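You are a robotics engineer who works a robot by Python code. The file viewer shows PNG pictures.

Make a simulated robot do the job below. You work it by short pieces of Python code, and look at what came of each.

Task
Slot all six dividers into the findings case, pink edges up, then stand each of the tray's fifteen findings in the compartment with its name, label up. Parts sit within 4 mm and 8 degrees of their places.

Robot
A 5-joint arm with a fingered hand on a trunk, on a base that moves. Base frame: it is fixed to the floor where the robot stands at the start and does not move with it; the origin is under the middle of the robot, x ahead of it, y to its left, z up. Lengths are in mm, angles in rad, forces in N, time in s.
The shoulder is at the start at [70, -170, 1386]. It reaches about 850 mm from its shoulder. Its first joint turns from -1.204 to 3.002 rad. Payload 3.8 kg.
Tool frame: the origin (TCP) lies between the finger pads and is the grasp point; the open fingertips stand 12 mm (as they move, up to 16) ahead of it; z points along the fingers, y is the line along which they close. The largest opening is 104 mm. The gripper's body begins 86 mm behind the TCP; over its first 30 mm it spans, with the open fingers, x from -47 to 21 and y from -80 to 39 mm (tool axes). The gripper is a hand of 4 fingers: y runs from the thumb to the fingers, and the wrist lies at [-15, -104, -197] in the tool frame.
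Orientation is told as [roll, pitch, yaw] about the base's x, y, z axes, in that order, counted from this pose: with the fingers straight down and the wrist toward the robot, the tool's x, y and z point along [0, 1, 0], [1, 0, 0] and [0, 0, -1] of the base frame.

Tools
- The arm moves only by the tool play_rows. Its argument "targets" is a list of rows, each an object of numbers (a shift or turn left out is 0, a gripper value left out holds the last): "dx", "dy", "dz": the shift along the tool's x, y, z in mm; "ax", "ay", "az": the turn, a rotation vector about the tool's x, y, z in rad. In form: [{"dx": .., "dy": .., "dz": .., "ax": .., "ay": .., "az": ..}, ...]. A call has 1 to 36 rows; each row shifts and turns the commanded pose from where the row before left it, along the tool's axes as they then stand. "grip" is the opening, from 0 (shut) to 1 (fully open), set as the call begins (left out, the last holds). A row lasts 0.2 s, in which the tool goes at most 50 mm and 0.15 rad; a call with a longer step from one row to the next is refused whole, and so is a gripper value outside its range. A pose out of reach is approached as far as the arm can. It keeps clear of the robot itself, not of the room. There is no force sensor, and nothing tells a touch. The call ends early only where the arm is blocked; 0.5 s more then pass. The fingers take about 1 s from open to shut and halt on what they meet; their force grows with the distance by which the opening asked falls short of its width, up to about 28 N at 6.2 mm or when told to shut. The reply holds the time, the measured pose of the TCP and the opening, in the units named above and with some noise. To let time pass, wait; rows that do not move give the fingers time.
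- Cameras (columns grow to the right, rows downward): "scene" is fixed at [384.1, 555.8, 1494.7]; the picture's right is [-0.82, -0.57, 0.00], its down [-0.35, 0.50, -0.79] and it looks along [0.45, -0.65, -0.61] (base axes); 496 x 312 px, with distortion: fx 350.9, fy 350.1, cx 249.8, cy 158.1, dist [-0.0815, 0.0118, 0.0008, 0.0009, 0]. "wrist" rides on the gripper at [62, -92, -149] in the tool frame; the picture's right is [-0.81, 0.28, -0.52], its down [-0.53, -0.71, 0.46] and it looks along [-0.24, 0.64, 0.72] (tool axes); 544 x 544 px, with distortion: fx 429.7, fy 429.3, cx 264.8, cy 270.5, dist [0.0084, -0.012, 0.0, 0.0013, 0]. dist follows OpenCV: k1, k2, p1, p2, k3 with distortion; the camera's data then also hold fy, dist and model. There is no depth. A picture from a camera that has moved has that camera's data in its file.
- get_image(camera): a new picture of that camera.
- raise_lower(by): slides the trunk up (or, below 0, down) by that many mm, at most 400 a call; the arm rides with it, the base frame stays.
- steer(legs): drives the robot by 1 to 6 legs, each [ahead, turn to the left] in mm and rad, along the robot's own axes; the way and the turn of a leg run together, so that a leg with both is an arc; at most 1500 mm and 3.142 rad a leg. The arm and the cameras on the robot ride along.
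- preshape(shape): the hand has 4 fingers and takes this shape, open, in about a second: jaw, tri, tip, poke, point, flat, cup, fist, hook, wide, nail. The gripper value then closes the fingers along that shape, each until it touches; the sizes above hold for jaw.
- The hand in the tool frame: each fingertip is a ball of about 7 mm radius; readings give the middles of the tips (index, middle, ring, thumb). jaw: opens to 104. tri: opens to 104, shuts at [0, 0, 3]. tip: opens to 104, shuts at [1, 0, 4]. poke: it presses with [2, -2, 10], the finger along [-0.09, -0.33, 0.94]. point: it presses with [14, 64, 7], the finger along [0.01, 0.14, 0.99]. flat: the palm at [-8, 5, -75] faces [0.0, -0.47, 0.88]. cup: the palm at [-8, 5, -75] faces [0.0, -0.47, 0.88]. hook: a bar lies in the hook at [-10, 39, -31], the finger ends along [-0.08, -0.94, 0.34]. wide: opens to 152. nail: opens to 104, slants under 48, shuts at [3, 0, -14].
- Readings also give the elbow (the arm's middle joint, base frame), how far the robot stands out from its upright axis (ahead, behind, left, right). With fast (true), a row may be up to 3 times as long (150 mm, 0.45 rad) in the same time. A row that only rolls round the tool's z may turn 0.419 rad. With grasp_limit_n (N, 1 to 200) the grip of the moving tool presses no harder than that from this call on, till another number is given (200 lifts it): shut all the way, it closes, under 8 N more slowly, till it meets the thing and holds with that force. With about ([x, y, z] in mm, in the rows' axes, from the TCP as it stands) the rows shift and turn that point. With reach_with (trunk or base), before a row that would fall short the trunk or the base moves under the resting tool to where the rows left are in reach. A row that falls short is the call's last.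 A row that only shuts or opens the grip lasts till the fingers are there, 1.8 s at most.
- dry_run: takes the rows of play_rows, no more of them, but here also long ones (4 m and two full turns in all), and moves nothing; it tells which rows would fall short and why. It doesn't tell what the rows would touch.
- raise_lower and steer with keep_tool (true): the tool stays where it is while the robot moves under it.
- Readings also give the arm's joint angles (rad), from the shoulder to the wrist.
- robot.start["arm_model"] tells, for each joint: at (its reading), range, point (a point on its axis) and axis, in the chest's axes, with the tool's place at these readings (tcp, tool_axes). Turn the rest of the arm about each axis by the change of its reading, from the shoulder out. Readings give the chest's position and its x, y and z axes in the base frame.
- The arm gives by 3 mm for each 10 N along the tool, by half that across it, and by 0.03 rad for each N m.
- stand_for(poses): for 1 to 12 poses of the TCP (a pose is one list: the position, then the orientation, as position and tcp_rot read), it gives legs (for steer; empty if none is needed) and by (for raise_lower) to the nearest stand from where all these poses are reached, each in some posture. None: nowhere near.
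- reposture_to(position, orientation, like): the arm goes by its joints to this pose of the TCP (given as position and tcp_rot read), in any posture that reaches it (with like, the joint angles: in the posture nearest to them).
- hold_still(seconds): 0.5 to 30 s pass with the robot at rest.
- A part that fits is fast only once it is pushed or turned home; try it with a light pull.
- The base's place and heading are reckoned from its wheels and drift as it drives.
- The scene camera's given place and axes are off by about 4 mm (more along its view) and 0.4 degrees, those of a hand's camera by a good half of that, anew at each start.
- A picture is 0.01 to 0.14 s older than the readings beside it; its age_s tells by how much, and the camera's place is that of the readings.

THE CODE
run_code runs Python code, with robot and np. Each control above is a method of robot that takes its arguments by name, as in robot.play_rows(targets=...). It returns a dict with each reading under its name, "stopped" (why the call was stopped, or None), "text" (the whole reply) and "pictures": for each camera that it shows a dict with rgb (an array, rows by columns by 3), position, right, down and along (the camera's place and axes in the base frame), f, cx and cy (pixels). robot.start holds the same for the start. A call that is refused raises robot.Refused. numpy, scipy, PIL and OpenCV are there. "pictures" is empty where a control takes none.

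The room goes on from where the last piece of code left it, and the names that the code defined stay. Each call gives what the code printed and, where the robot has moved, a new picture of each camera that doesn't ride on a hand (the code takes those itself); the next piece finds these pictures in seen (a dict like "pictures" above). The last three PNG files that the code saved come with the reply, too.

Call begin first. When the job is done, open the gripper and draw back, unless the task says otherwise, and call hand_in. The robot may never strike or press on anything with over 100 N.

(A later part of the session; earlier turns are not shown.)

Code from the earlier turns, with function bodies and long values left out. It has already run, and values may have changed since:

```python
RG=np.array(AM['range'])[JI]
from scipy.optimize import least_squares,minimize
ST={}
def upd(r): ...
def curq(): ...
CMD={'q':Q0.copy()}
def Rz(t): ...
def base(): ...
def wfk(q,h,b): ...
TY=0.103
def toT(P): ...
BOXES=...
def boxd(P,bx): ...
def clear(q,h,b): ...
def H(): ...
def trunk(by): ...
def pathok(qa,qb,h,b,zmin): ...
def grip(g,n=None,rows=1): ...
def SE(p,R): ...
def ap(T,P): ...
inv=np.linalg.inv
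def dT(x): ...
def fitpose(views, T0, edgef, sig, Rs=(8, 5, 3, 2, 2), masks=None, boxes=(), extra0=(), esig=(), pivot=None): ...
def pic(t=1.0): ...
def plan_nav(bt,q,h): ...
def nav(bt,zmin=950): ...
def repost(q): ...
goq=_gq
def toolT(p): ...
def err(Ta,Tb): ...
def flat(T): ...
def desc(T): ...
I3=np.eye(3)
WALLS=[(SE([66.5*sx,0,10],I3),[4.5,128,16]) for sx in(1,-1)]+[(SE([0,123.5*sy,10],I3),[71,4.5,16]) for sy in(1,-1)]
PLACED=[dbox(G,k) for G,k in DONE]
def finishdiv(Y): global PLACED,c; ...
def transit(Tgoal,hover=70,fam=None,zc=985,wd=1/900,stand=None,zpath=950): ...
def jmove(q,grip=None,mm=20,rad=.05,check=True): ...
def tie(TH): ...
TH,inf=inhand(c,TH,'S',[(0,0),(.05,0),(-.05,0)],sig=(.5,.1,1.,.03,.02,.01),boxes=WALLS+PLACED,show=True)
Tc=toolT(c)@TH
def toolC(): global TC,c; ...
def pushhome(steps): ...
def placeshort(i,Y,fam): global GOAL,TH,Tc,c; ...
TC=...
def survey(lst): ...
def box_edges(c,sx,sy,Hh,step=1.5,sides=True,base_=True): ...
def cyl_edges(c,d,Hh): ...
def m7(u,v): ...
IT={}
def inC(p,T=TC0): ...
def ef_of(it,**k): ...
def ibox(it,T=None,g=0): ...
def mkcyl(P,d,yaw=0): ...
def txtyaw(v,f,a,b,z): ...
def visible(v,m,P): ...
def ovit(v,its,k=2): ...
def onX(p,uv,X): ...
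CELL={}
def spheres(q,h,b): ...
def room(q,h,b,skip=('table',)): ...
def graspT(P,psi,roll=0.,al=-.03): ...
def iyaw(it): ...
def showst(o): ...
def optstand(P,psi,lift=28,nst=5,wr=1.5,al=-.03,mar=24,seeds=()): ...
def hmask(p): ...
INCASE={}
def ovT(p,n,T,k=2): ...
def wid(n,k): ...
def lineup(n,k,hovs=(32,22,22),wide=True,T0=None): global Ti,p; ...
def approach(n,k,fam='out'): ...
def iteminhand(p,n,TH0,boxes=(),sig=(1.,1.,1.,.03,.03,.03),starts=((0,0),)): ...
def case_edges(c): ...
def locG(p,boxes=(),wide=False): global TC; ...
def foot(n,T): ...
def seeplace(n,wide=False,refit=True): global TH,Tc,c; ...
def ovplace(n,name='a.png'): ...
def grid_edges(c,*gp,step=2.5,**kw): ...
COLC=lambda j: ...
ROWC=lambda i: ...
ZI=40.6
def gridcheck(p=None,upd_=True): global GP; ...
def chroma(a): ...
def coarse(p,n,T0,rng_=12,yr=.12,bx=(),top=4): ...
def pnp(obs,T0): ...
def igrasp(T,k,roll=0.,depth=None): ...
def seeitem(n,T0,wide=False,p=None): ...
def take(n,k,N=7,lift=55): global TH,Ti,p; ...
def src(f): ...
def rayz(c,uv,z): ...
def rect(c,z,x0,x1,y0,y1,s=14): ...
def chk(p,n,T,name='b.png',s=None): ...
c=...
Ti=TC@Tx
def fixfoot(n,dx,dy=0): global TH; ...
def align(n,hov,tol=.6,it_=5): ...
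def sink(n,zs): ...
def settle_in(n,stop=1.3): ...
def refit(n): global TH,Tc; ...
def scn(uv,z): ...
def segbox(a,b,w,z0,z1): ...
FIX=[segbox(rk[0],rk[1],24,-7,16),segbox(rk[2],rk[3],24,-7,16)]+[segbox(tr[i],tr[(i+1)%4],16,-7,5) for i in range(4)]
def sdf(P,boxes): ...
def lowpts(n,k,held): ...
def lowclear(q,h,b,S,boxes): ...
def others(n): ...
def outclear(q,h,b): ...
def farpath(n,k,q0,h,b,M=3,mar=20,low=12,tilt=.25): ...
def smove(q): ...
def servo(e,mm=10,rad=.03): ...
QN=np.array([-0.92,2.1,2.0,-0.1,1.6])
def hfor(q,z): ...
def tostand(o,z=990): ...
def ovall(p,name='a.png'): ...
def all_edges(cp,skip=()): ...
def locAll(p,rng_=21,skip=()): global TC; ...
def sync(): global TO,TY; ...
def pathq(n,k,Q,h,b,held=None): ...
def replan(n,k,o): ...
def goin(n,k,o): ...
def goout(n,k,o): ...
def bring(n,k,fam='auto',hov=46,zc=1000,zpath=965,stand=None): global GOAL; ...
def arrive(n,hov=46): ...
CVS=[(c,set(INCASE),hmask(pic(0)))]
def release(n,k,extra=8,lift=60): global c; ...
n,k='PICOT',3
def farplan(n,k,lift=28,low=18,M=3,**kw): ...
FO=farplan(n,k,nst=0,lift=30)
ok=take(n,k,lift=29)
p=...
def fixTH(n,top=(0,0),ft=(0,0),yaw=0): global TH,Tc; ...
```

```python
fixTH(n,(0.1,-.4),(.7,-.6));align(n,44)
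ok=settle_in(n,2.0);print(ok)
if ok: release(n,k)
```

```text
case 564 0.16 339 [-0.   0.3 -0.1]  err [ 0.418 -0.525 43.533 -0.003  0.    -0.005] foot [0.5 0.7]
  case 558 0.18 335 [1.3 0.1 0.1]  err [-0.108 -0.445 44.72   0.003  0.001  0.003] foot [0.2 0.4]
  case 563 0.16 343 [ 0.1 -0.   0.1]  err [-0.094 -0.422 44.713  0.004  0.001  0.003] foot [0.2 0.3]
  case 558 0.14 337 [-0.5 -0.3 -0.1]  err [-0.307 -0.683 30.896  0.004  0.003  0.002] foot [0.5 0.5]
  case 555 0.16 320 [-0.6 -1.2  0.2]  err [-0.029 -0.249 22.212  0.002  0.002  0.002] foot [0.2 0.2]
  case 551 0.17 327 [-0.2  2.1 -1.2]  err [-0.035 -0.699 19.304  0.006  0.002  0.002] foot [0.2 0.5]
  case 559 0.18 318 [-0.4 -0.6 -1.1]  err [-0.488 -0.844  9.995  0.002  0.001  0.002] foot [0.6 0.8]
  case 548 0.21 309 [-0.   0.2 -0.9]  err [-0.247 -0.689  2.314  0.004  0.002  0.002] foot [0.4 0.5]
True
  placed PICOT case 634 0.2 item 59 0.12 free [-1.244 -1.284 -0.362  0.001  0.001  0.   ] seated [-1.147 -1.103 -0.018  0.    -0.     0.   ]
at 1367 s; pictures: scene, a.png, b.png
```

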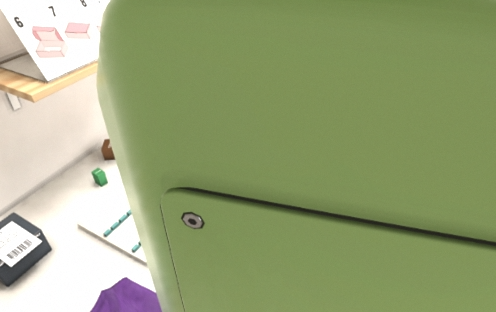

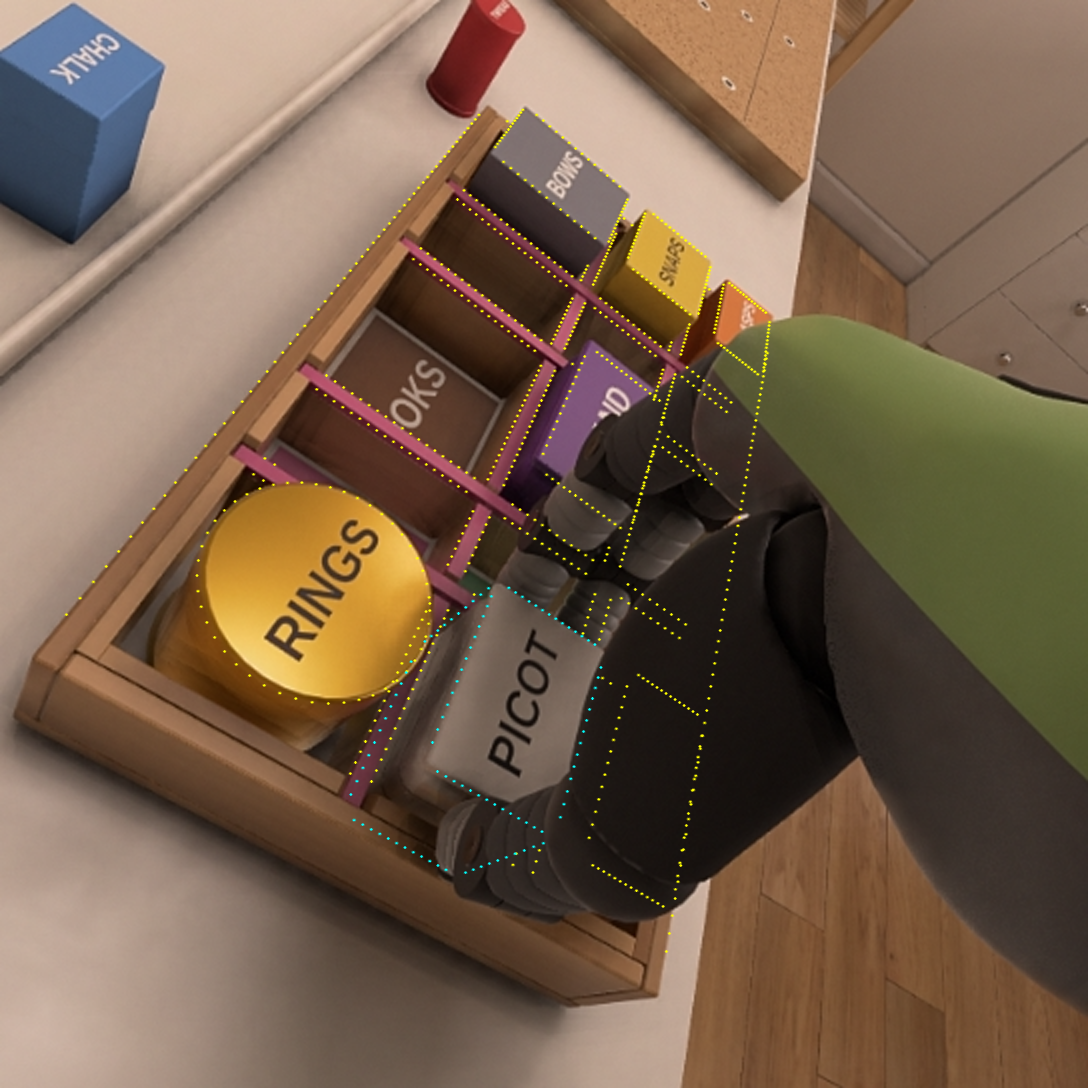

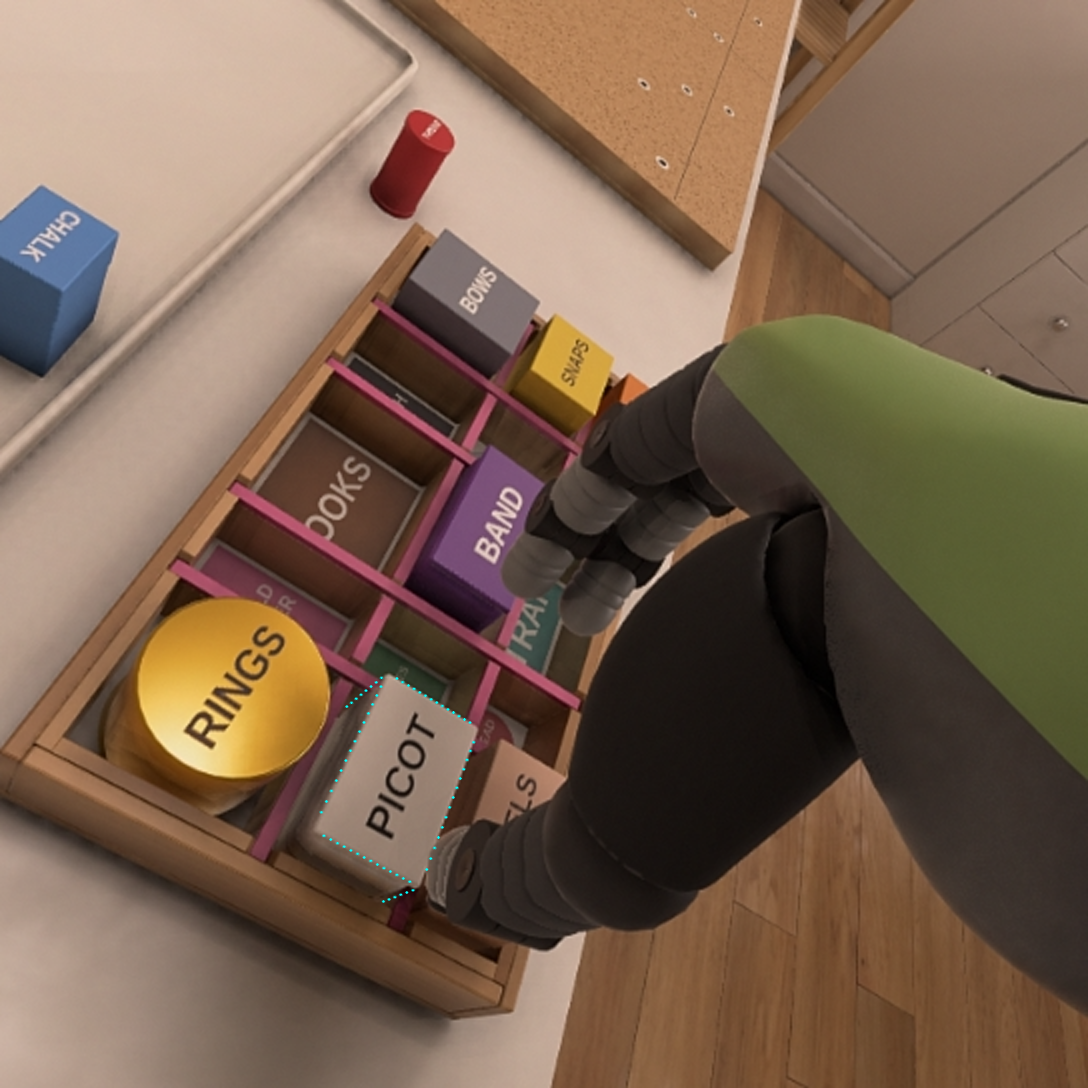

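```python
r=upd(robot.steer(legs=[[-150.,0.]]));print(r['stopped'])
def refineall(show=True):
    for m in INCASE:
        it=IT[m];vs=[v for v in CVS if m in v[1]];bx=WALLS+PLACED+[ibox(IT[j]) for j in INCASE if j!=m]
        T0=flat(SE([*it['T'][:2,3],ZI],it['T'][:3,:3]))
        def ef_(cp,it=it):
            P,Tn,N,ty=ef_of(it)(cp);k_=P[:,2]>-.01;return [P[k_],Tn[k_],N[k_],ty[k_]]
        T,inf=fitpose([v[0] for v in vs],T0,ef_,[1.,1.,.3,.002,.002,1e-4 if it['cyl'] else .02],masks=[v[2] for v in vs],boxes=bx,Rs=(3,2,2))
        if show:print(m,len(vs),inf['n'],round(inf['med'],2),err(T,SE([*CELL[m],ZI],I3)).round(2))
        if inf['n']>25:it['T']=T
refineall()
n,k='STRAP',1
FO=farplan(n,k,nst=2,lift=28,low=16)
```

```text
None
CLASPS 2 43 0.2 [-0.3   1.36  0.45 -0.   -0.    0.02]
BOWS 2 57 0.19 [-0.45 -0.25  0.38 -0.    0.   -0.  ]
RINGS 2 73 0.48 [-0.76  0.08  0.38  0.   -0.    0.  ]
BAND 2 62 0.11 [ 1.08 -1.23  0.09  0.    0.   -0.02]
SNAPS 2 105 0.07 [-0.3  -0.08  0.71 -0.    0.    0.01]
LABELS 2 56 0.29 [ 0.01 -1.11  0.45 -0.   -0.   -0.  ]
PICOT 1 50 0.07 [-1.18 -1.15 -0.11  0.   -0.    0.  ]
cost 1.0 roll -0.00 bc 100 cl 21 mg 0.20 sv 52 h 1204 b [383.51  75.01   1.17] q [-0.96  1.44  0.47  0.7   1.99]
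path cost 0.6 shelf 20 low 16 tilt 0.06 out 55 tcp [[503.0, -123.0, 60.0], [443.0, -139.0, 60.0], [382.0, -196.0, 67.0], [301.0, -225.0, 50.0]]
[[-0.96  1.45  0.47  0.7   1.99]
 [-0.95  1.39  0.35  1.1   1.59]
 [-0.97  1.3   0.18  1.42  1.2 ]
 [-1.03  1.2   0.17  1.65  0.87]]
at 1368 s; pictures: scene
```

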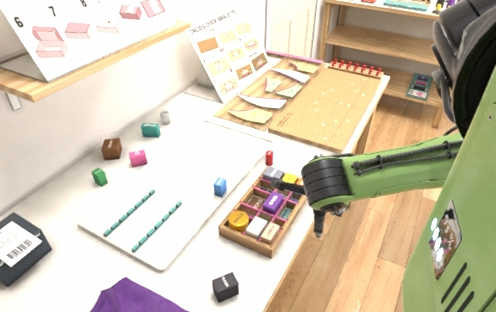

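```python
FIX.append((SE([268,8,-4],I3),[140,278,3]))
FIX.append((SE([200,-520,5],I3),[320,220,20]))
def farpath(n,k,q0,h,b,M=3,mar=20,low=12,tilt=.25,seed=None):
    S=np.vstack([lowpts(n,k,True),lowpts(n,k,False)[:5]]);bx=others(n);BX=[v for k_,v in BOXES.items() if k_ in('shelf','brk1','brk2','brk3','brk4','wall','poster','parcel','lwall')]
    def ev(q):
        P,r=spheres(q,h,b);Pt=toT(P);cl=np.min([boxd(Pt,v) for v in BX],0)-r
        lc,R=lowclear(q,h,b,S,bx);return cl,lc,np.arccos(np.clip(-R[2,2],-1,1))
    def samples(Q,m): return [Q[i]+(Q[i+1]-Q[i])*t for i in range(len(Q)-1) for t in np.arange(1,m+1)/m]
    def res(x):
        Q=np.vstack([q0,x.reshape(M,5)]);r=[]
        for q in samples(Q,5):
            cl,lc,tl=ev(q);r+=[np.maximum(0,mar-cl)/4,np.maximum(0,low-lc)/4,[max(0,tl-tilt)*12+tl*.5,max(0,min(.38,q0[2])-q[2])*15],np.maximum(0,.12-np.minimum(q-RG[:,0],RG[:,1]-q))*25]
        r+=[np.maximum(0,55-outclear(Q[-1],h,b))/5,np.diff(Q,axis=0).ravel()*1.2]
        return np.concatenate(r)
    best=None
    for ang in((np.pi,np.pi-.7,np.pi+.7) if seed is None else(0,)):
        p0,R0_=wfk(q0,h,b);Q=[];q=q0
        for i in range(1,M+1):
            pt=p0+Rz(ang+TY)@[200*i/M,0,15*i/M]
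            q=least_squares(lambda x:np.r_[wfk(x,h,b)[0]-pt,100*(wfk(x,h,b)[1][:,2]-R0_[:,2]),10*(x-q)],np.clip(q,RG[:,0]+.101,RG[:,1]-.101),bounds=(RG[:,0]+.1,RG[:,1]-.1)).x;Q.append(q)
        o=least_squares(res,np.ravel(Q if seed is None else seed[1:]),max_nfev=25)
        if best is None or o.cost<best.cost:best=o
    Q=np.vstack([q0,best.x.reshape(M,5)]);E_=[ev(q) for q in samples(Q,12)]
    print('path cost %.1f shelf %.0f low %.0f tilt %.2f out %.0f'%(best.cost,min(e[0].min() for e in E_),min(e[1].min() for e in E_),max(e[2] for e in E_),outclear(Q[-1],h,b).min()),'tcp',[ap(inv(TC),wfk(q,h,b)[0]).round().tolist() for q in Q]);print(Q.round(2))
    return Q
FO['Q']=farpath(n,k,FO['q'],FO['h']+28,FO['b'],low=16)
```

```text
path cost 1.9 shelf 20 low 15 tilt 0.28 out 54 tcp [[503.0, -123.0, 60.0], [442.0, -74.0, 59.0], [364.0, -39.0, 73.0], [255.0, -168.0, 60.0]]
[[-0.96  1.45  0.47  0.7   1.99]
 [-0.92  1.44  0.46  1.12  1.53]
 [-0.98  1.47  0.52  1.53  1.07]
 [-1.05  1.21  0.31  1.89  0.68]]
at 1368 s; pictures: none, as the robot has not moved
```

```python
tostand(FO);grip((wid(n,k)+13)/102,rows=2)
p=pic();locAll(p);locAll(p,6);ovall(p)
```

```text
Traceback (most recent call last):
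  File "code151", line 1, in <module>
    tostand(FO);grip((wid(n,k)+13)/102,rows=2)
    ~~~~~~~^^^^
  File "code134", line 12, in tostand
    else:raise RuntimeError('no travel pose')
         ^^^^^^^^^^^^^^^^^^^^^^^^^^^^^^^^^^^^
RuntimeError: no travel pose
at 1370 s; pictures: scene
```

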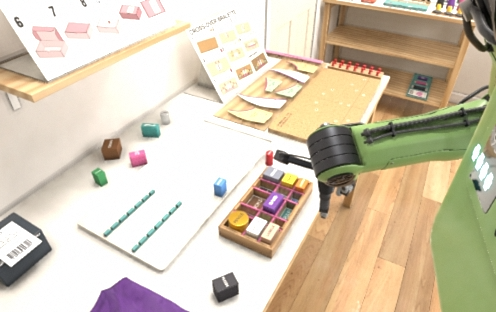

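```python
o=FO;qe=o['Q'][-1];z=990
print(base(),CMD['q'],H(),o['b'])
for qt in [CMD['q'],qe,(qe+QN)/2,QN,np.array([-.9,1.9,2.2,-.5,1.6])]:
    ht=min(1484,hfor(qt,z));hm=max(ht,H());h2=min(1484,max(ht,hfor(qe,z-20)))
    print(qt.round(2),round(ht),np.round(pathok(CMD['q'],qt,hm,base(),0)),np.round(pathok(qt,qe,h2,o['b'],0)),{k_:round(v) for k_,v in clear(qt,ht,o['b']).items() if v<60},plan_nav(o['b'],qt,ht))
```

```text
[242.1   351.8     0.337] [-0.657  0.689  2.253 -1.889  2.162] 1458.9 [383.505  75.012   1.174]
[-0.66  0.69  2.25 -1.89  2.16] 1462 [174. 990.] [ 37. 863.] {} [[80.0, 0.0], [0.0, 1.326076785091086], [-378.66014155124446, 0.0], [0.0, -0.4894336833907431], [80.0, 0.0]]
[-1.05  1.21  0.31  1.89  0.68] 1335 [ 34. 860.] [ 54. 990.] {'shelf': 54} [[-160.0, 0.0], [0.0, -0.9906362587952717], [368.23942094847246, 0.0], [0.0, 1.8272793604956146]]
[-0.99  1.65  1.15  0.89  1.14] 1388 [122. 944.] [-45. 990.] {'shelf': -34} None
[-0.92  2.1   2.   -0.1   1.6 ] 1359 [171. 987.] [-39. 961.] {} [[-160.0, 0.0], [0.0, -0.7717976815997662], [356.4461567710071, 0.0], [0.0, 1.608440783300109], [-80.0, 0.0]]
[-0.9  1.9  2.2 -0.5  1.6] 1366 [171. 987.] [-10. 931.] {} [[-160.0, 0.0], [0.0, -0.7717976815997662], [356.4461567710071, 0.0], [0.0, 1.608440783300109], [-80.0, 0.0]]
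at 1370 s; pictures: none, as the robot has not moved
```

```python
def refold(qt,ht,zmin=950):
    # to qt here, directly or by way of the neutral pose; None if neither is clear
    for via in([],[QN]):
        Q=[CMD['q']]+via+[qt];zl=min(pathok(a,b_,1400,base(),0)[1] for a,b_ in zip(Q,Q[1:]));hm=max(H(),ht,1400+zmin+3-zl)
        if hm<=1484 and min(pathok(a,b_,hm,base(),0)[0] for a,b_ in zip(Q,Q[1:]))>38 and room(CMD['q'],hm,base())>30:return Q[1:],hm
def tostand(o,z=990):
    hq=o['h']+o['lift'];qe=o['Q'][-1]
    z0=wfk(CMD['q'],H(),base())[0][2]
    if z0<z-3:
        dz=min(z-z0,1484-H());assert room(CMD['q'],H()+dz,base())>15;trunk(dz)
    for qt in [CMD['q'],qe,(qe+QN)/2,QN,np.array([-.9,1.9,2.2,-.5,1.6])]:
        ht=min(1484,hfor(qt,z));h2=min(1484,max(ht,hfor(qe,z-20)));rf=refold(qt,ht);cl,zl=pathok(qt,qe,h2,o['b'],0)
        if rf and cl>40 and zl>940 and plan_nav(o['b'],qt,ht) is not None:break
    else:raise RuntimeError('no travel pose')
    if np.abs(qt-CMD['q']).max()>1e-3:
        for q in rf[0]:goq(q,rf[1],zmin=945,cmin=35)
        trunk(ht-H())
    nav(o['b']);goq(qe,hq,zmin=min(940,wfk(qe,H(),base())[0][2]-1),cmin=30)
    print('base err',base()-o['b'],'q',curq()-qe,'h',H()-hq)
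tostand(FO);grip((wid(n,k)+13)/102,rows=2)
p=pic();locAll(p);locAll(p,6);ovall(p)
```

```text
nav [[-160.0, 0.0], [0.0, -0.99], [368.77, 0.0], [0.0, 1.83]] err [ 0.095 -3.212 -0.053]
base err [-0.905 -1.512 -0.053] q [-0.006  0.     0.01  -0.008 -0.002] h 0.42932227646770116
  locAll [277, 277, 276, 276, 275] 675 0.37 shift [ 0.8 -5.5 -0.6] yaw -0.0302 vs TC0 [ 3.6 -2.3]
  locAll [278, 277, 277, 277, 277] 675 0.36 shift [ 0.  -0.  -0.6] yaw -0.0004 vs TC0 [ 3.6 -2.3]
at 1399 s; pictures: scene, a.png
```

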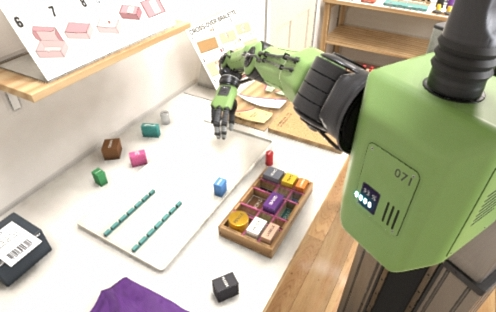

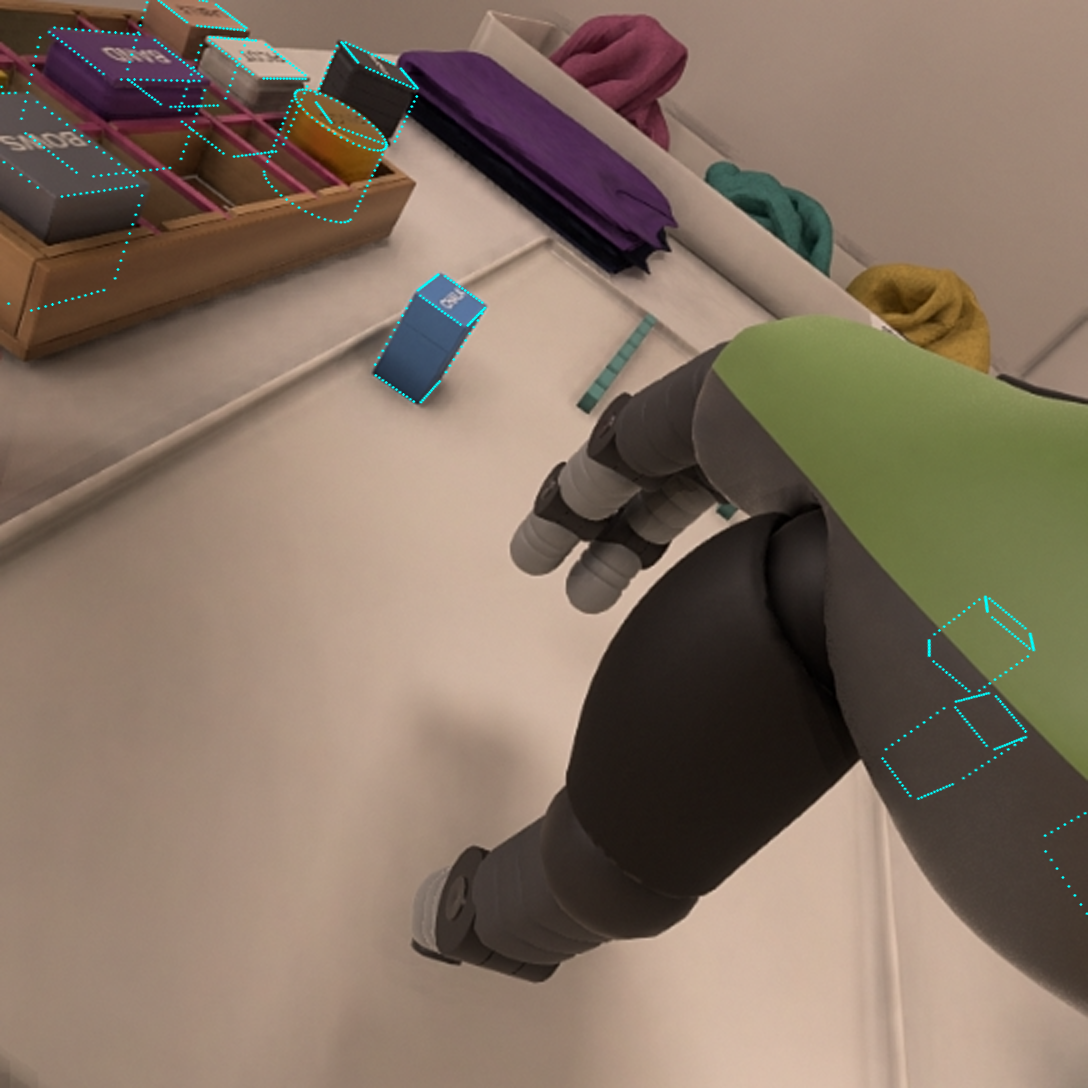

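```python
goin(n,k,FO);chk(p,n,Ti,'b.png')
```

```text
replan e 0.01 [  -0.97    1.49    0.51    0.68    2.02 1198.08] mg 0.18 cl 20 bc 106
path [20.  9.]
  see STRAP 1.15 79 0.25 44 shift [2.8 1.3 0.2] yaw 0.001
  see STRAP 1.12 78 0.18 47 shift [-0.4  0.7 -0.6] yaw -0.0
  left [  0.133  -0.029 -20.922   0.002   0.001   0.001]
at 1415 s; pictures: scene, a.png, b.png
```

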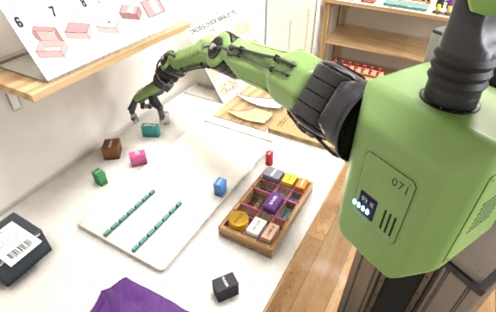

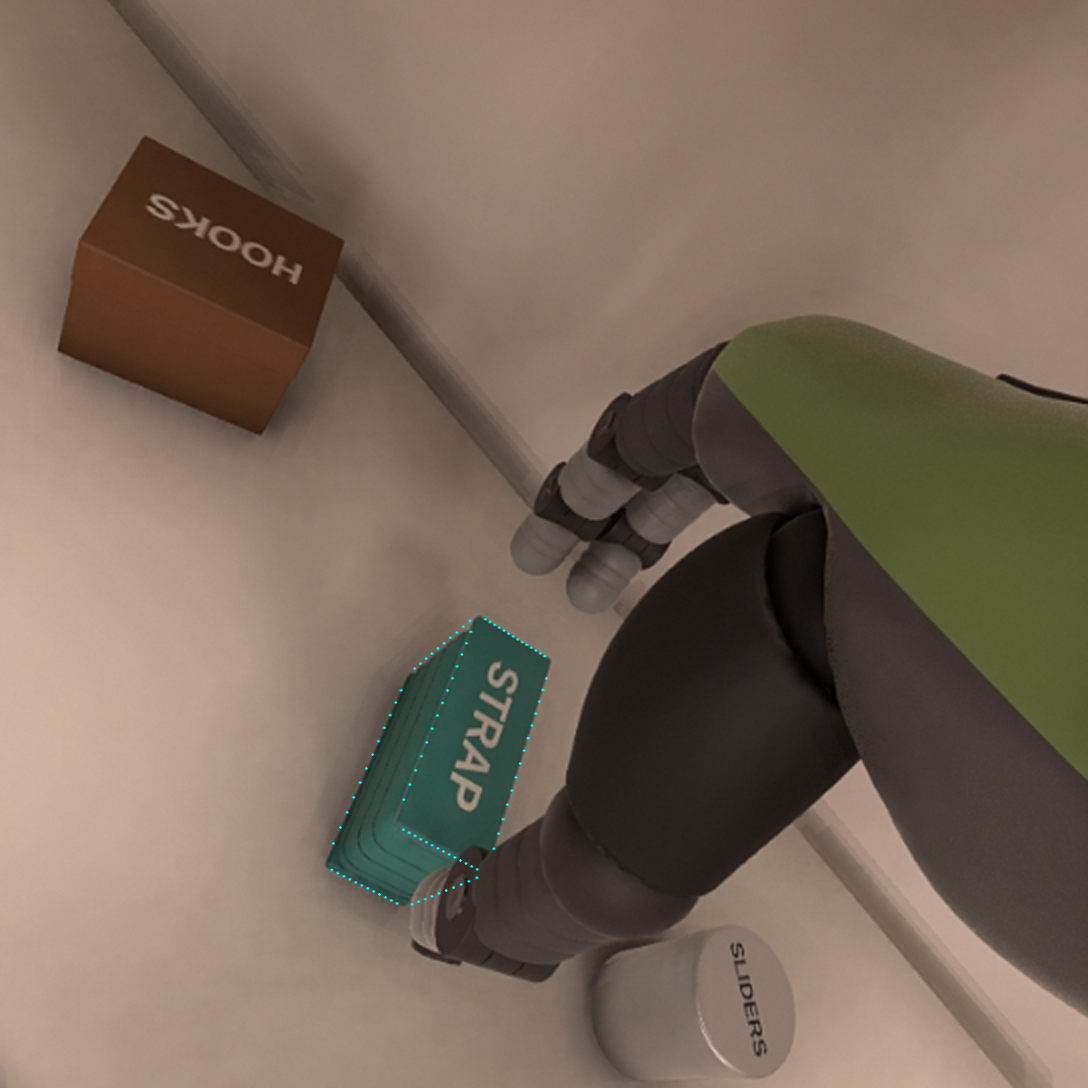

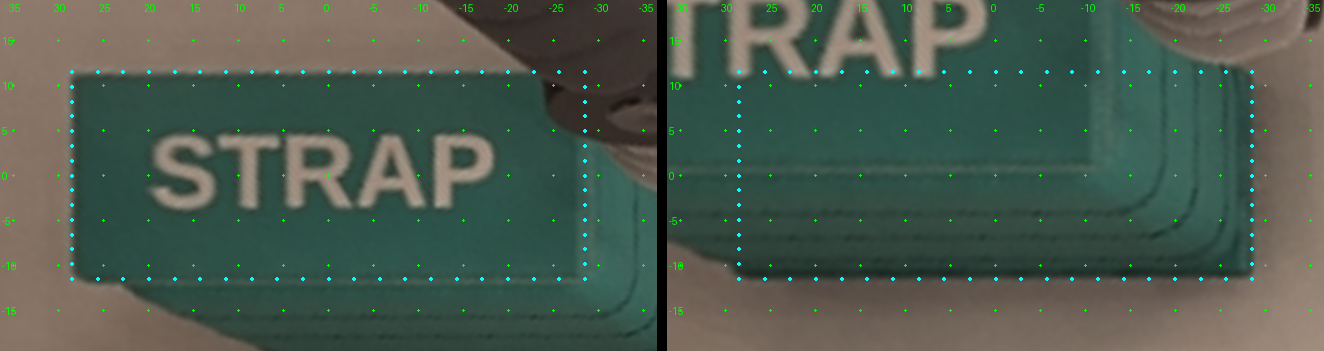

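```python
ok=take(n,k,lift=28);print(ok)
chk(p,n,toolT(p)@TH,'a.png')
Q=FO['Q'].copy();Q[0]=CMD['q'];print(pathq(n,k,Q,H(),base(),True))
```

```text
see STRAP 0.9 48 0.37 23 shift [-1.5 -1.3 -0.4] yaw -0.016
  tips [[-10.3, 42.9, -4.5], [8.5, 42.4, -3.6], [1.8, -43.5, -5.9]]
  held 52.4 47 0.27 25 tilt [-0.007 -0.031] tips [[-9.9, 32.9, -2.5], [7.9, 33.5, -3.0], [-0.3, -35.9, -4.7]]
True
(14.75021533533004, np.float64(7.019694058611208))
at 1421 s; pictures: scene, b.png, a.png
```

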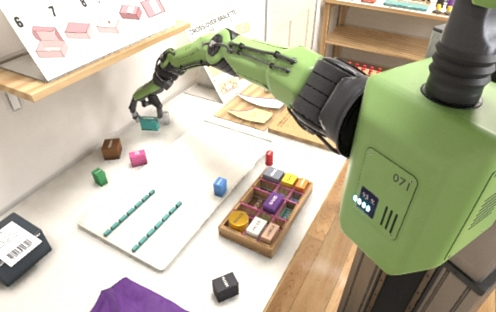

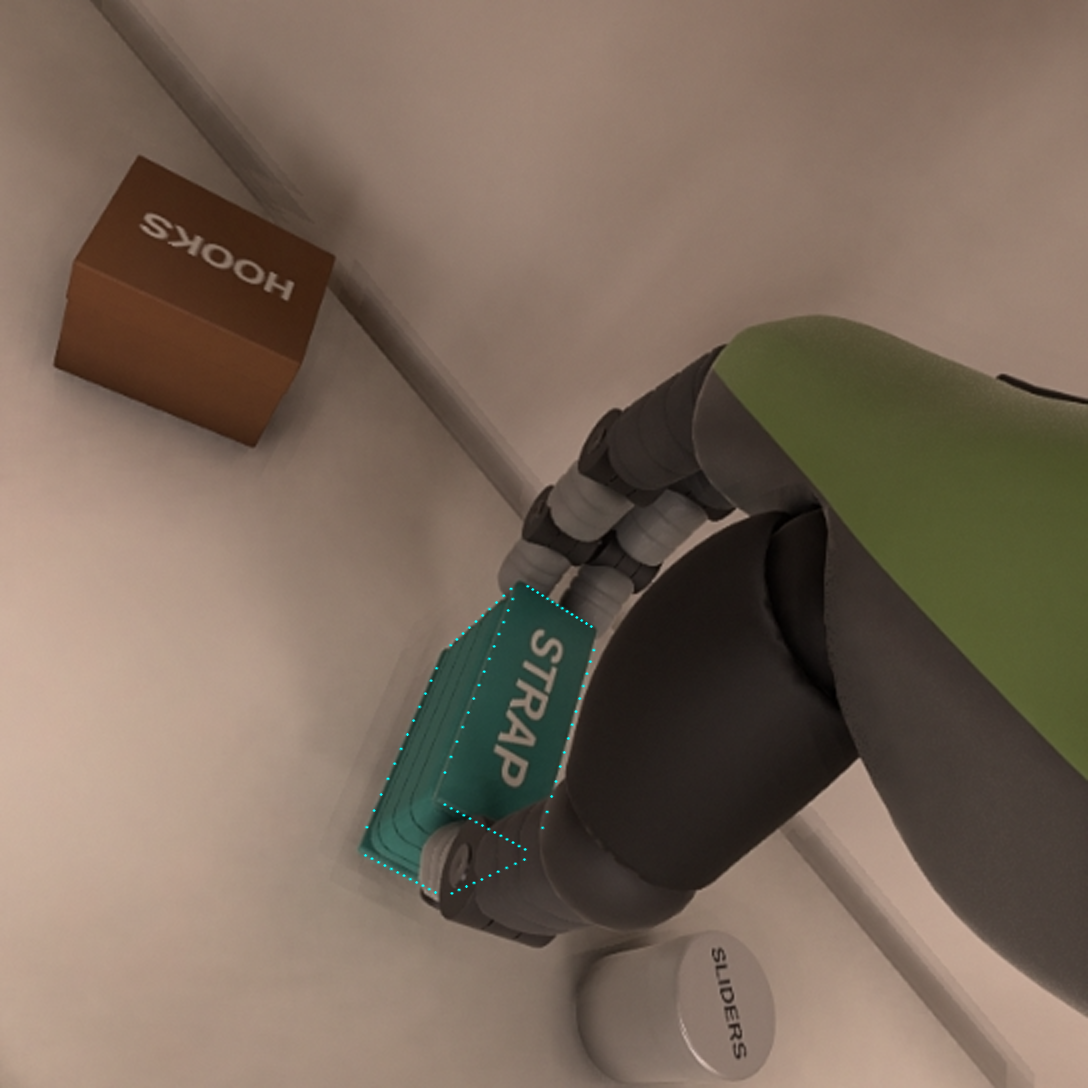

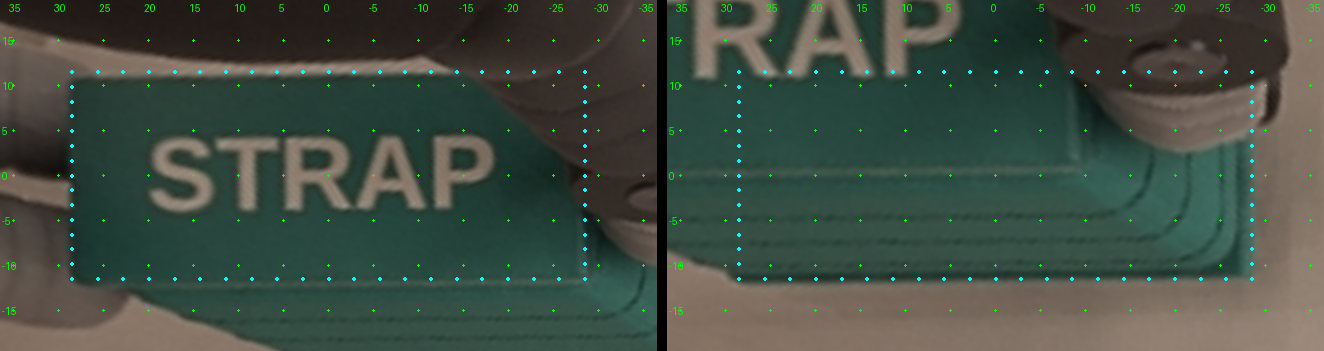

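```python
def goout(n,k,o):
    Q=o['Q'].copy();Q[0]=CMD['q'];pq=pathq(n,k,Q,H(),base(),True);print('out path',np.round(pq))
    if pq[0]<14 or pq[1]<12:
        Q=farpath(n,k,CMD['q'],H(),base(),low=16,seed=Q,M=len(Q)-1);pq=pathq(n,k,Q,H(),base(),True);print('out path',np.round(pq))
    assert pq[0]>11 and pq[1]>6
    for q in Q[1:]:smove(q)
goout(n,k,FO);p=pic();chk(p,n,toolT(p)@TH,'a.png');print(ST['opening'],ST['fingertips'])
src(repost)
```

```text
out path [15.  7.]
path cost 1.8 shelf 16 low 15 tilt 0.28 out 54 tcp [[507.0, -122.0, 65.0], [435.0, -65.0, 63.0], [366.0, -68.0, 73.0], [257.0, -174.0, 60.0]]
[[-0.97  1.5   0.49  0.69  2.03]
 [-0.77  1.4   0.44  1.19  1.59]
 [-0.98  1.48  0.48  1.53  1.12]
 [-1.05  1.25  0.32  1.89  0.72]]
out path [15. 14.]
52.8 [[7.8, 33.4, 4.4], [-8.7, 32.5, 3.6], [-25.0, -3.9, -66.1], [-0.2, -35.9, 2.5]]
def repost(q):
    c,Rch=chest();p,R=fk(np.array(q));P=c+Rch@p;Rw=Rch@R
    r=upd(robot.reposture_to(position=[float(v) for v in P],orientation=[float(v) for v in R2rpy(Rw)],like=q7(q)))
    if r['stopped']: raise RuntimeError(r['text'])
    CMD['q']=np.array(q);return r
at 1434 s; pictures: scene, a.png
```

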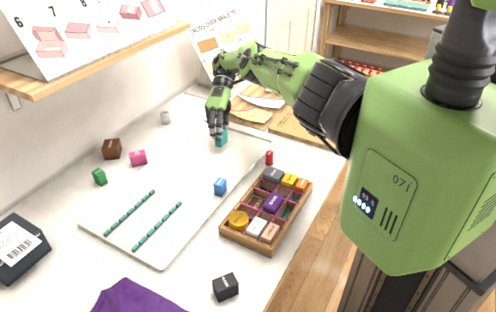

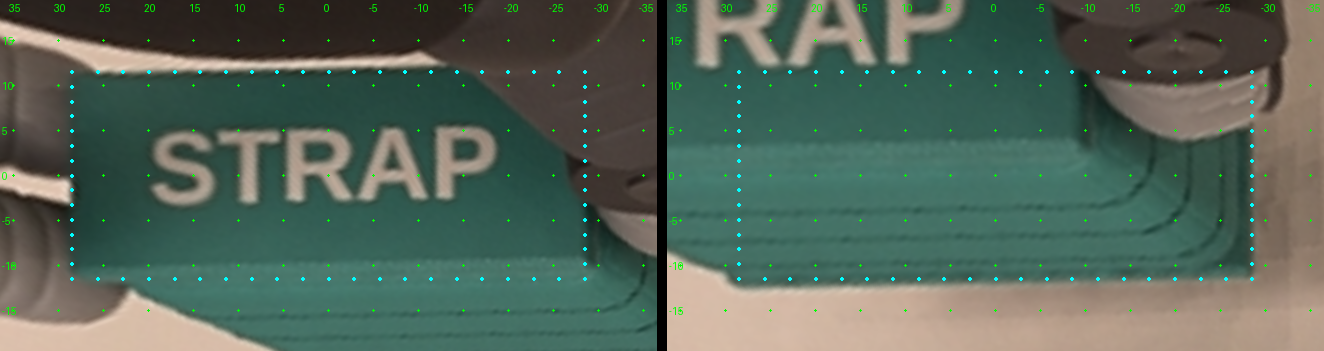

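```python
fixTH(n,(.9,0),(0,0),.022)
bring(n,k)
```

```text
stand [276.735 104.51    0.314] [  -0.918    2.085    2.217    0.13     1.002 1220.467] (325, -225, 75) [  0.23 101.74 324.61]
nav [[0.0, -0.02], [290.94, 0.0], [0.0, -0.79], [-160.0, 0.0]] err [-0.535 -1.61   0.009]
  locAll [206, 205, 120, 100, 84] 345 0.21 shift [ 2.4 -1.2  0.8] yaw 0.0095 vs TC0 [ 6.  -3.5]
  case 179 0.05 134 [0.1 0.1 0.9]  err [-3.337  0.019 58.038 -0.002  0.006 -0.011] foot [3.9 0.2]
  case 179 0.06 133 [0.8 1.6 0.1]  err [-0.272  0.117 46.151  0.002 -0.002 -0.003] foot [0.2 0.2]
  aligned True opening 52.8
  refit would give [ 0.974  0.    -0.084 -0.009  0.044 -0.013] 20
at 1457 s; pictures: scene, a.png, b.png
```

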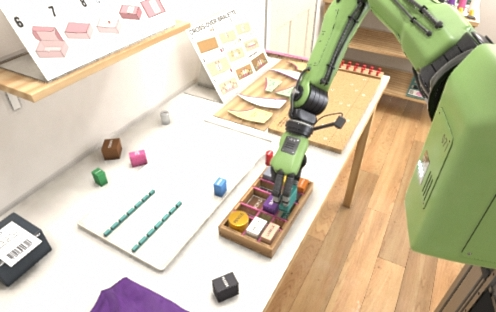

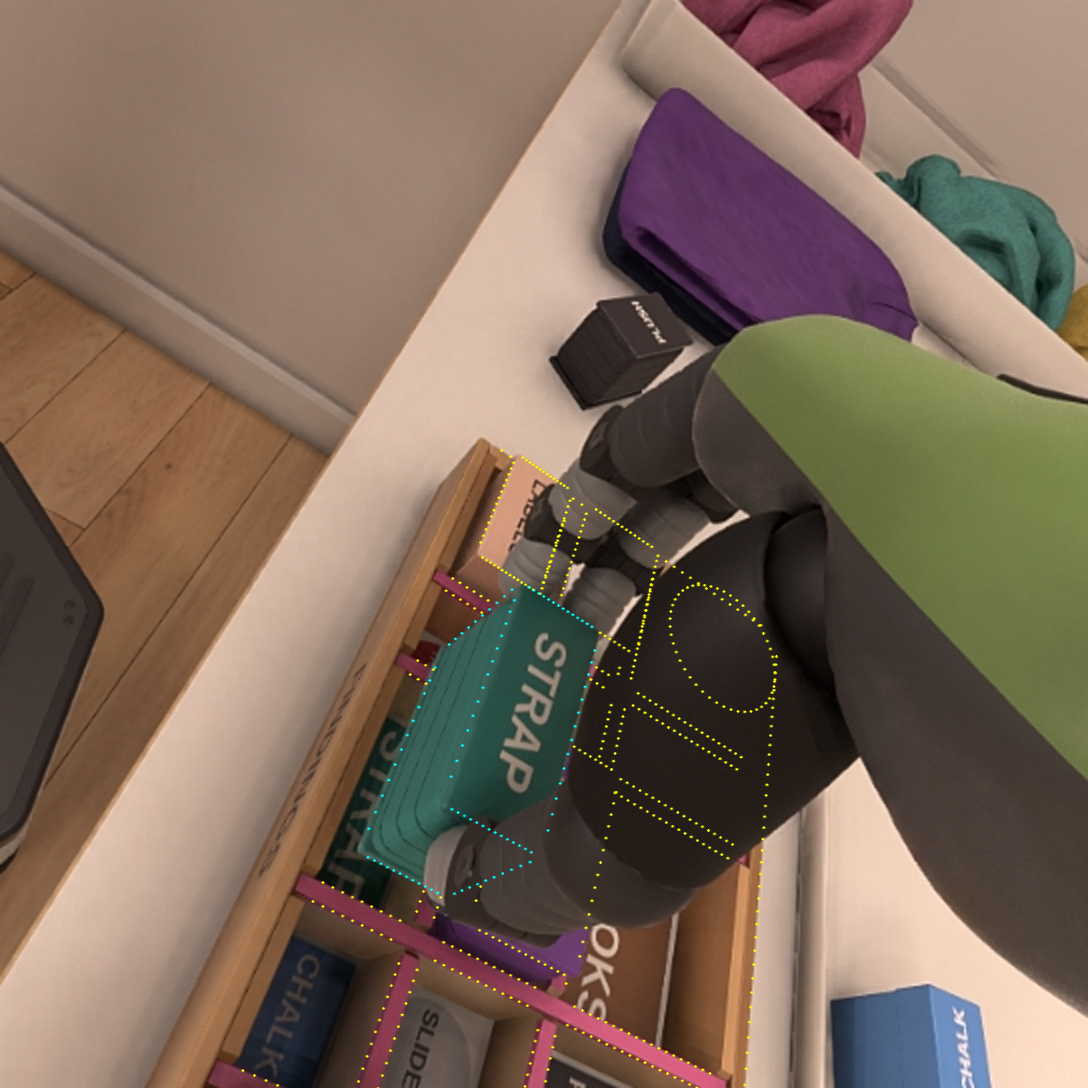

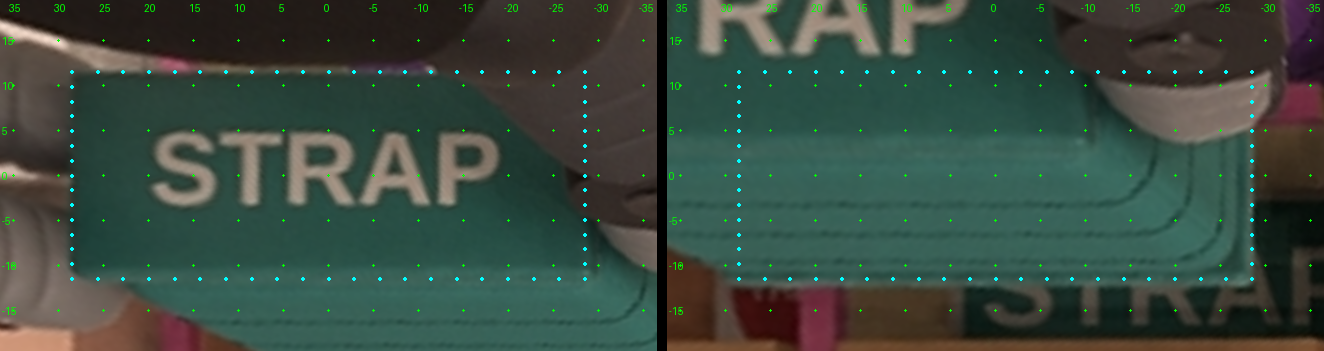

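```python
fixTH(n,(.7,-.2),(-.7,0),-.005);align(n,44);chk(c,n,Tc,'c.png')
ok=settle_in(n,2.0);print(ok)
if ok: release(n,k)
```

```text
case 182 0.07 124 [-0.6 -0.5  0.9]  err [ 0.636 -0.115 44.077  0.003  0.004  0.001] foot [0.5 0. ]
  case 181 0.11 123 [0.  0.  0.9]  err [ 0.644 -0.128 44.099  0.003  0.004  0.001] foot [0.5 0. ]
  case 160 0.23 105 [ 0.3 -0.6 -0.4]  err [ 0.273 -0.098 30.561  0.001  0.003  0.   ] foot [0.2 0.1]
  case 153 0.16 102 [ 0.1 -0.1  0.3]  err [ 0.671  0.16  22.933  0.002  0.004  0.001] foot [0.6 0.2]
  case 156 0.23 99 [-0.1  0.2  0.6]  err [ 0.622 -0.503 19.267  0.003  0.003  0.001] foot [0.5 0.4]
  case 152 0.22 94 [-1.4  0.1  1. ]  err [ 0.931  0.126 10.233  0.003  0.003  0.002] foot [0.8 0.3]
  case 140 0.24 81 [ 1.2 -0.5  0. ]  err [0.528 0.116 1.653 0.001 0.003 0.   ] foot [0.4 0.1]
True
  placed STRAP case 263 0.23 item 52 0.1 free [-0.818  0.237  0.057  0.001  0.001  0.006] seated [-0.804  0.299  0.001  0.     0.     0.006]
at 1474 s; pictures: scene, c.png, a.png, b.png
```

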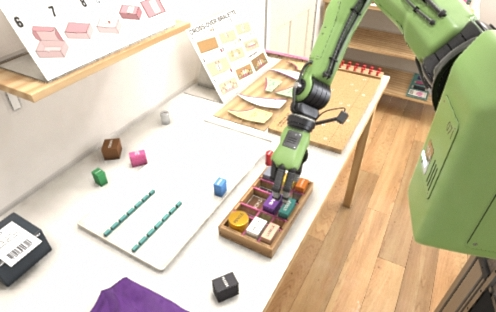

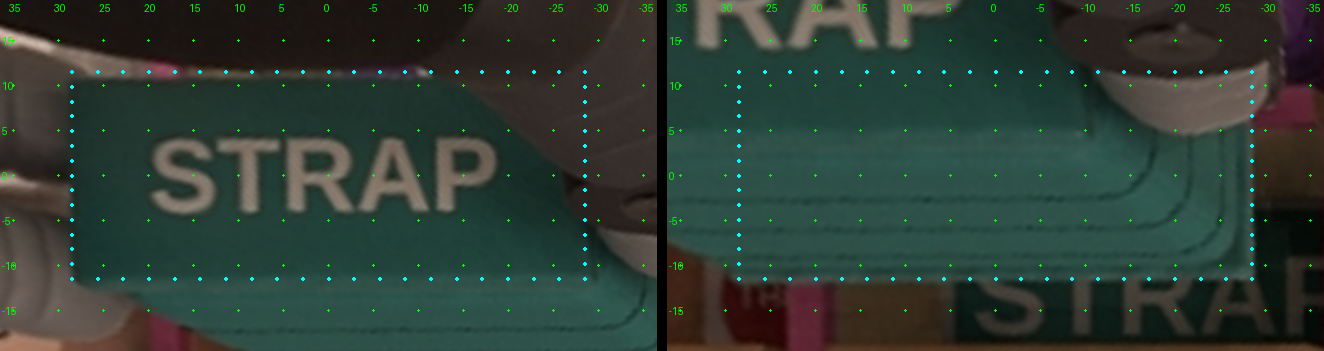

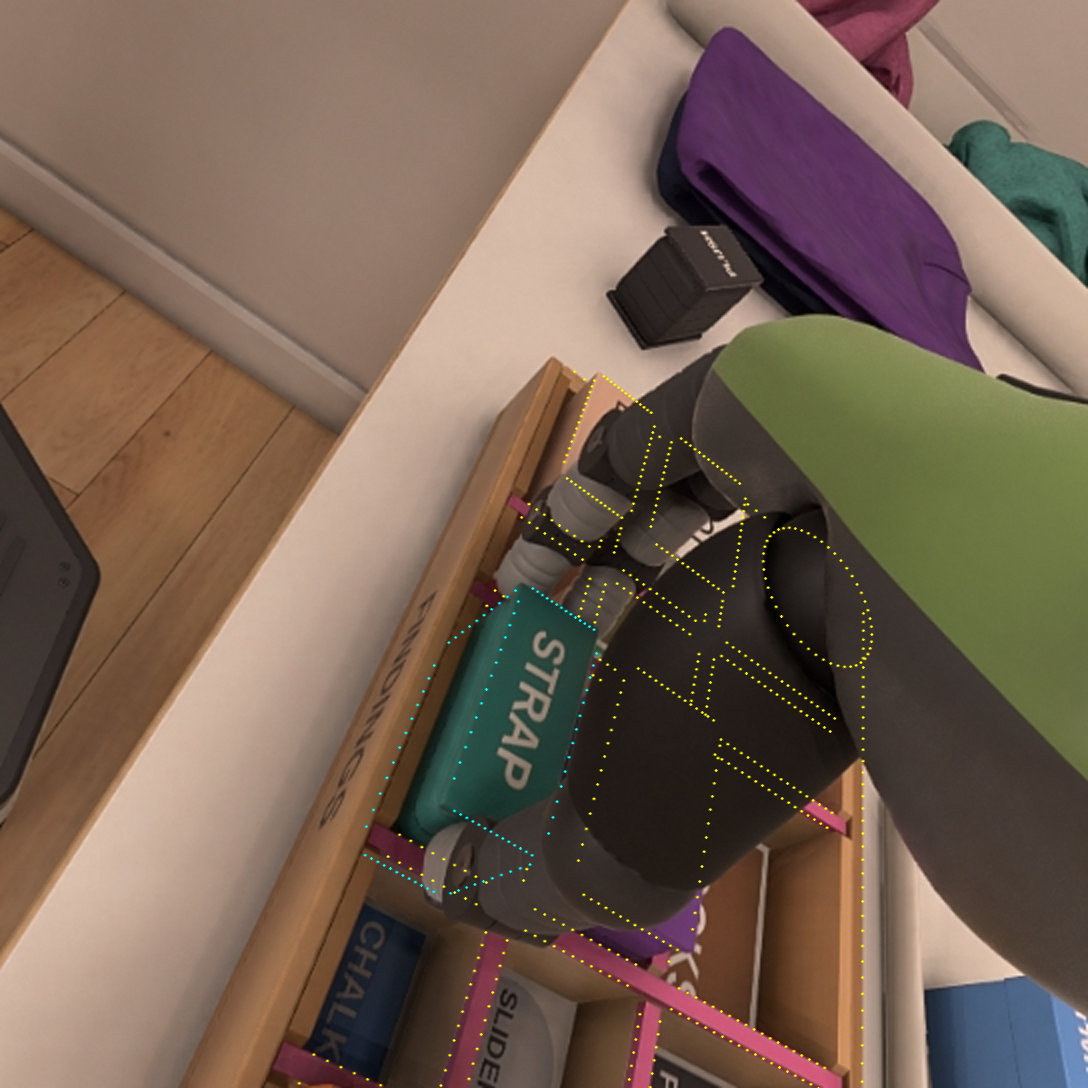

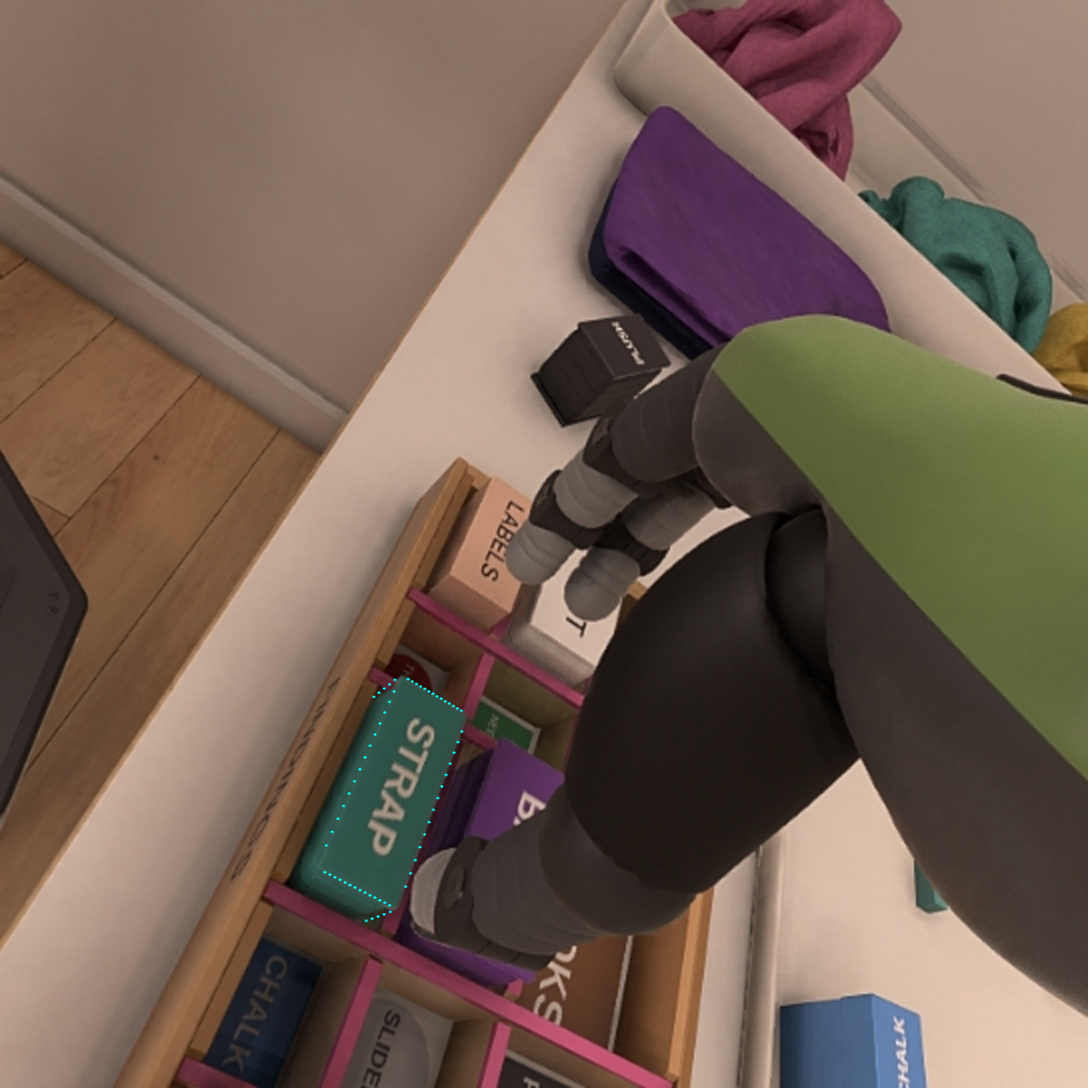

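```python
n,k='HOOKS',1
FO=farplan(n,k,nst=2,lift=28,low=16)
print({k_:round(v) for k_,v in clear(FO['q'],FO['h'],FO['b']).items() if v<90})
```

```text
cost 0.0 roll 0.00 bc 99 cl 24 mg 0.70 sv 35 h 1251 b [423.73 176.68   0.83] q [ 0.64  0.81  0.74 -1.28  1.21]
path cost 1.2 shelf 20 low 14 tilt 0.26 out 55 tcp [[544.0, 18.0, 60.0], [486.0, 71.0, 77.0], [405.0, 81.0, 87.0], [301.0, 52.0, 60.0]]
[[ 0.64  0.81  0.73 -1.28  1.2 ]
 [ 0.33  0.81  1.31 -1.53  1.07]
 [ 0.1   0.83  1.71 -1.84  1.56]
 [-0.34  0.92  2.08 -1.89  1.91]]
{'shelf': 52, 'brk1': 61, 'wall': 33, 'table': 38, 'brk3': 79}
at 1474 s; pictures: none, as the robot has not moved
```

```python
tostand(FO);grip((wid(n,k)+13)/102,rows=2)
p=pic();locAll(p);locAll(p,6);ovall(p)
```

```text
nav [[0.0, 0.15], [163.75, 0.0], [0.0, 0.36]] err [ 0.767  0.122 -0.002]
base err [ 0.167 -0.578 -0.002] q [-0.007 -0.002 -0.009  0.01  -0.001] h 3.8070361839972975
  locAll [127, 127, 120, 120, 120] 226 0.26 shift [ -3.8 -13.1   0.3] yaw 0.0165 vs TC0 [  3.7 -15.6]
  locAll [131, 131, 122, 122, 122] 235 0.25 shift [-0.2 -0.6  0.3] yaw 0.0014 vs TC0 [  3.6 -16.2]
at 1492 s; pictures: scene, a.png
```

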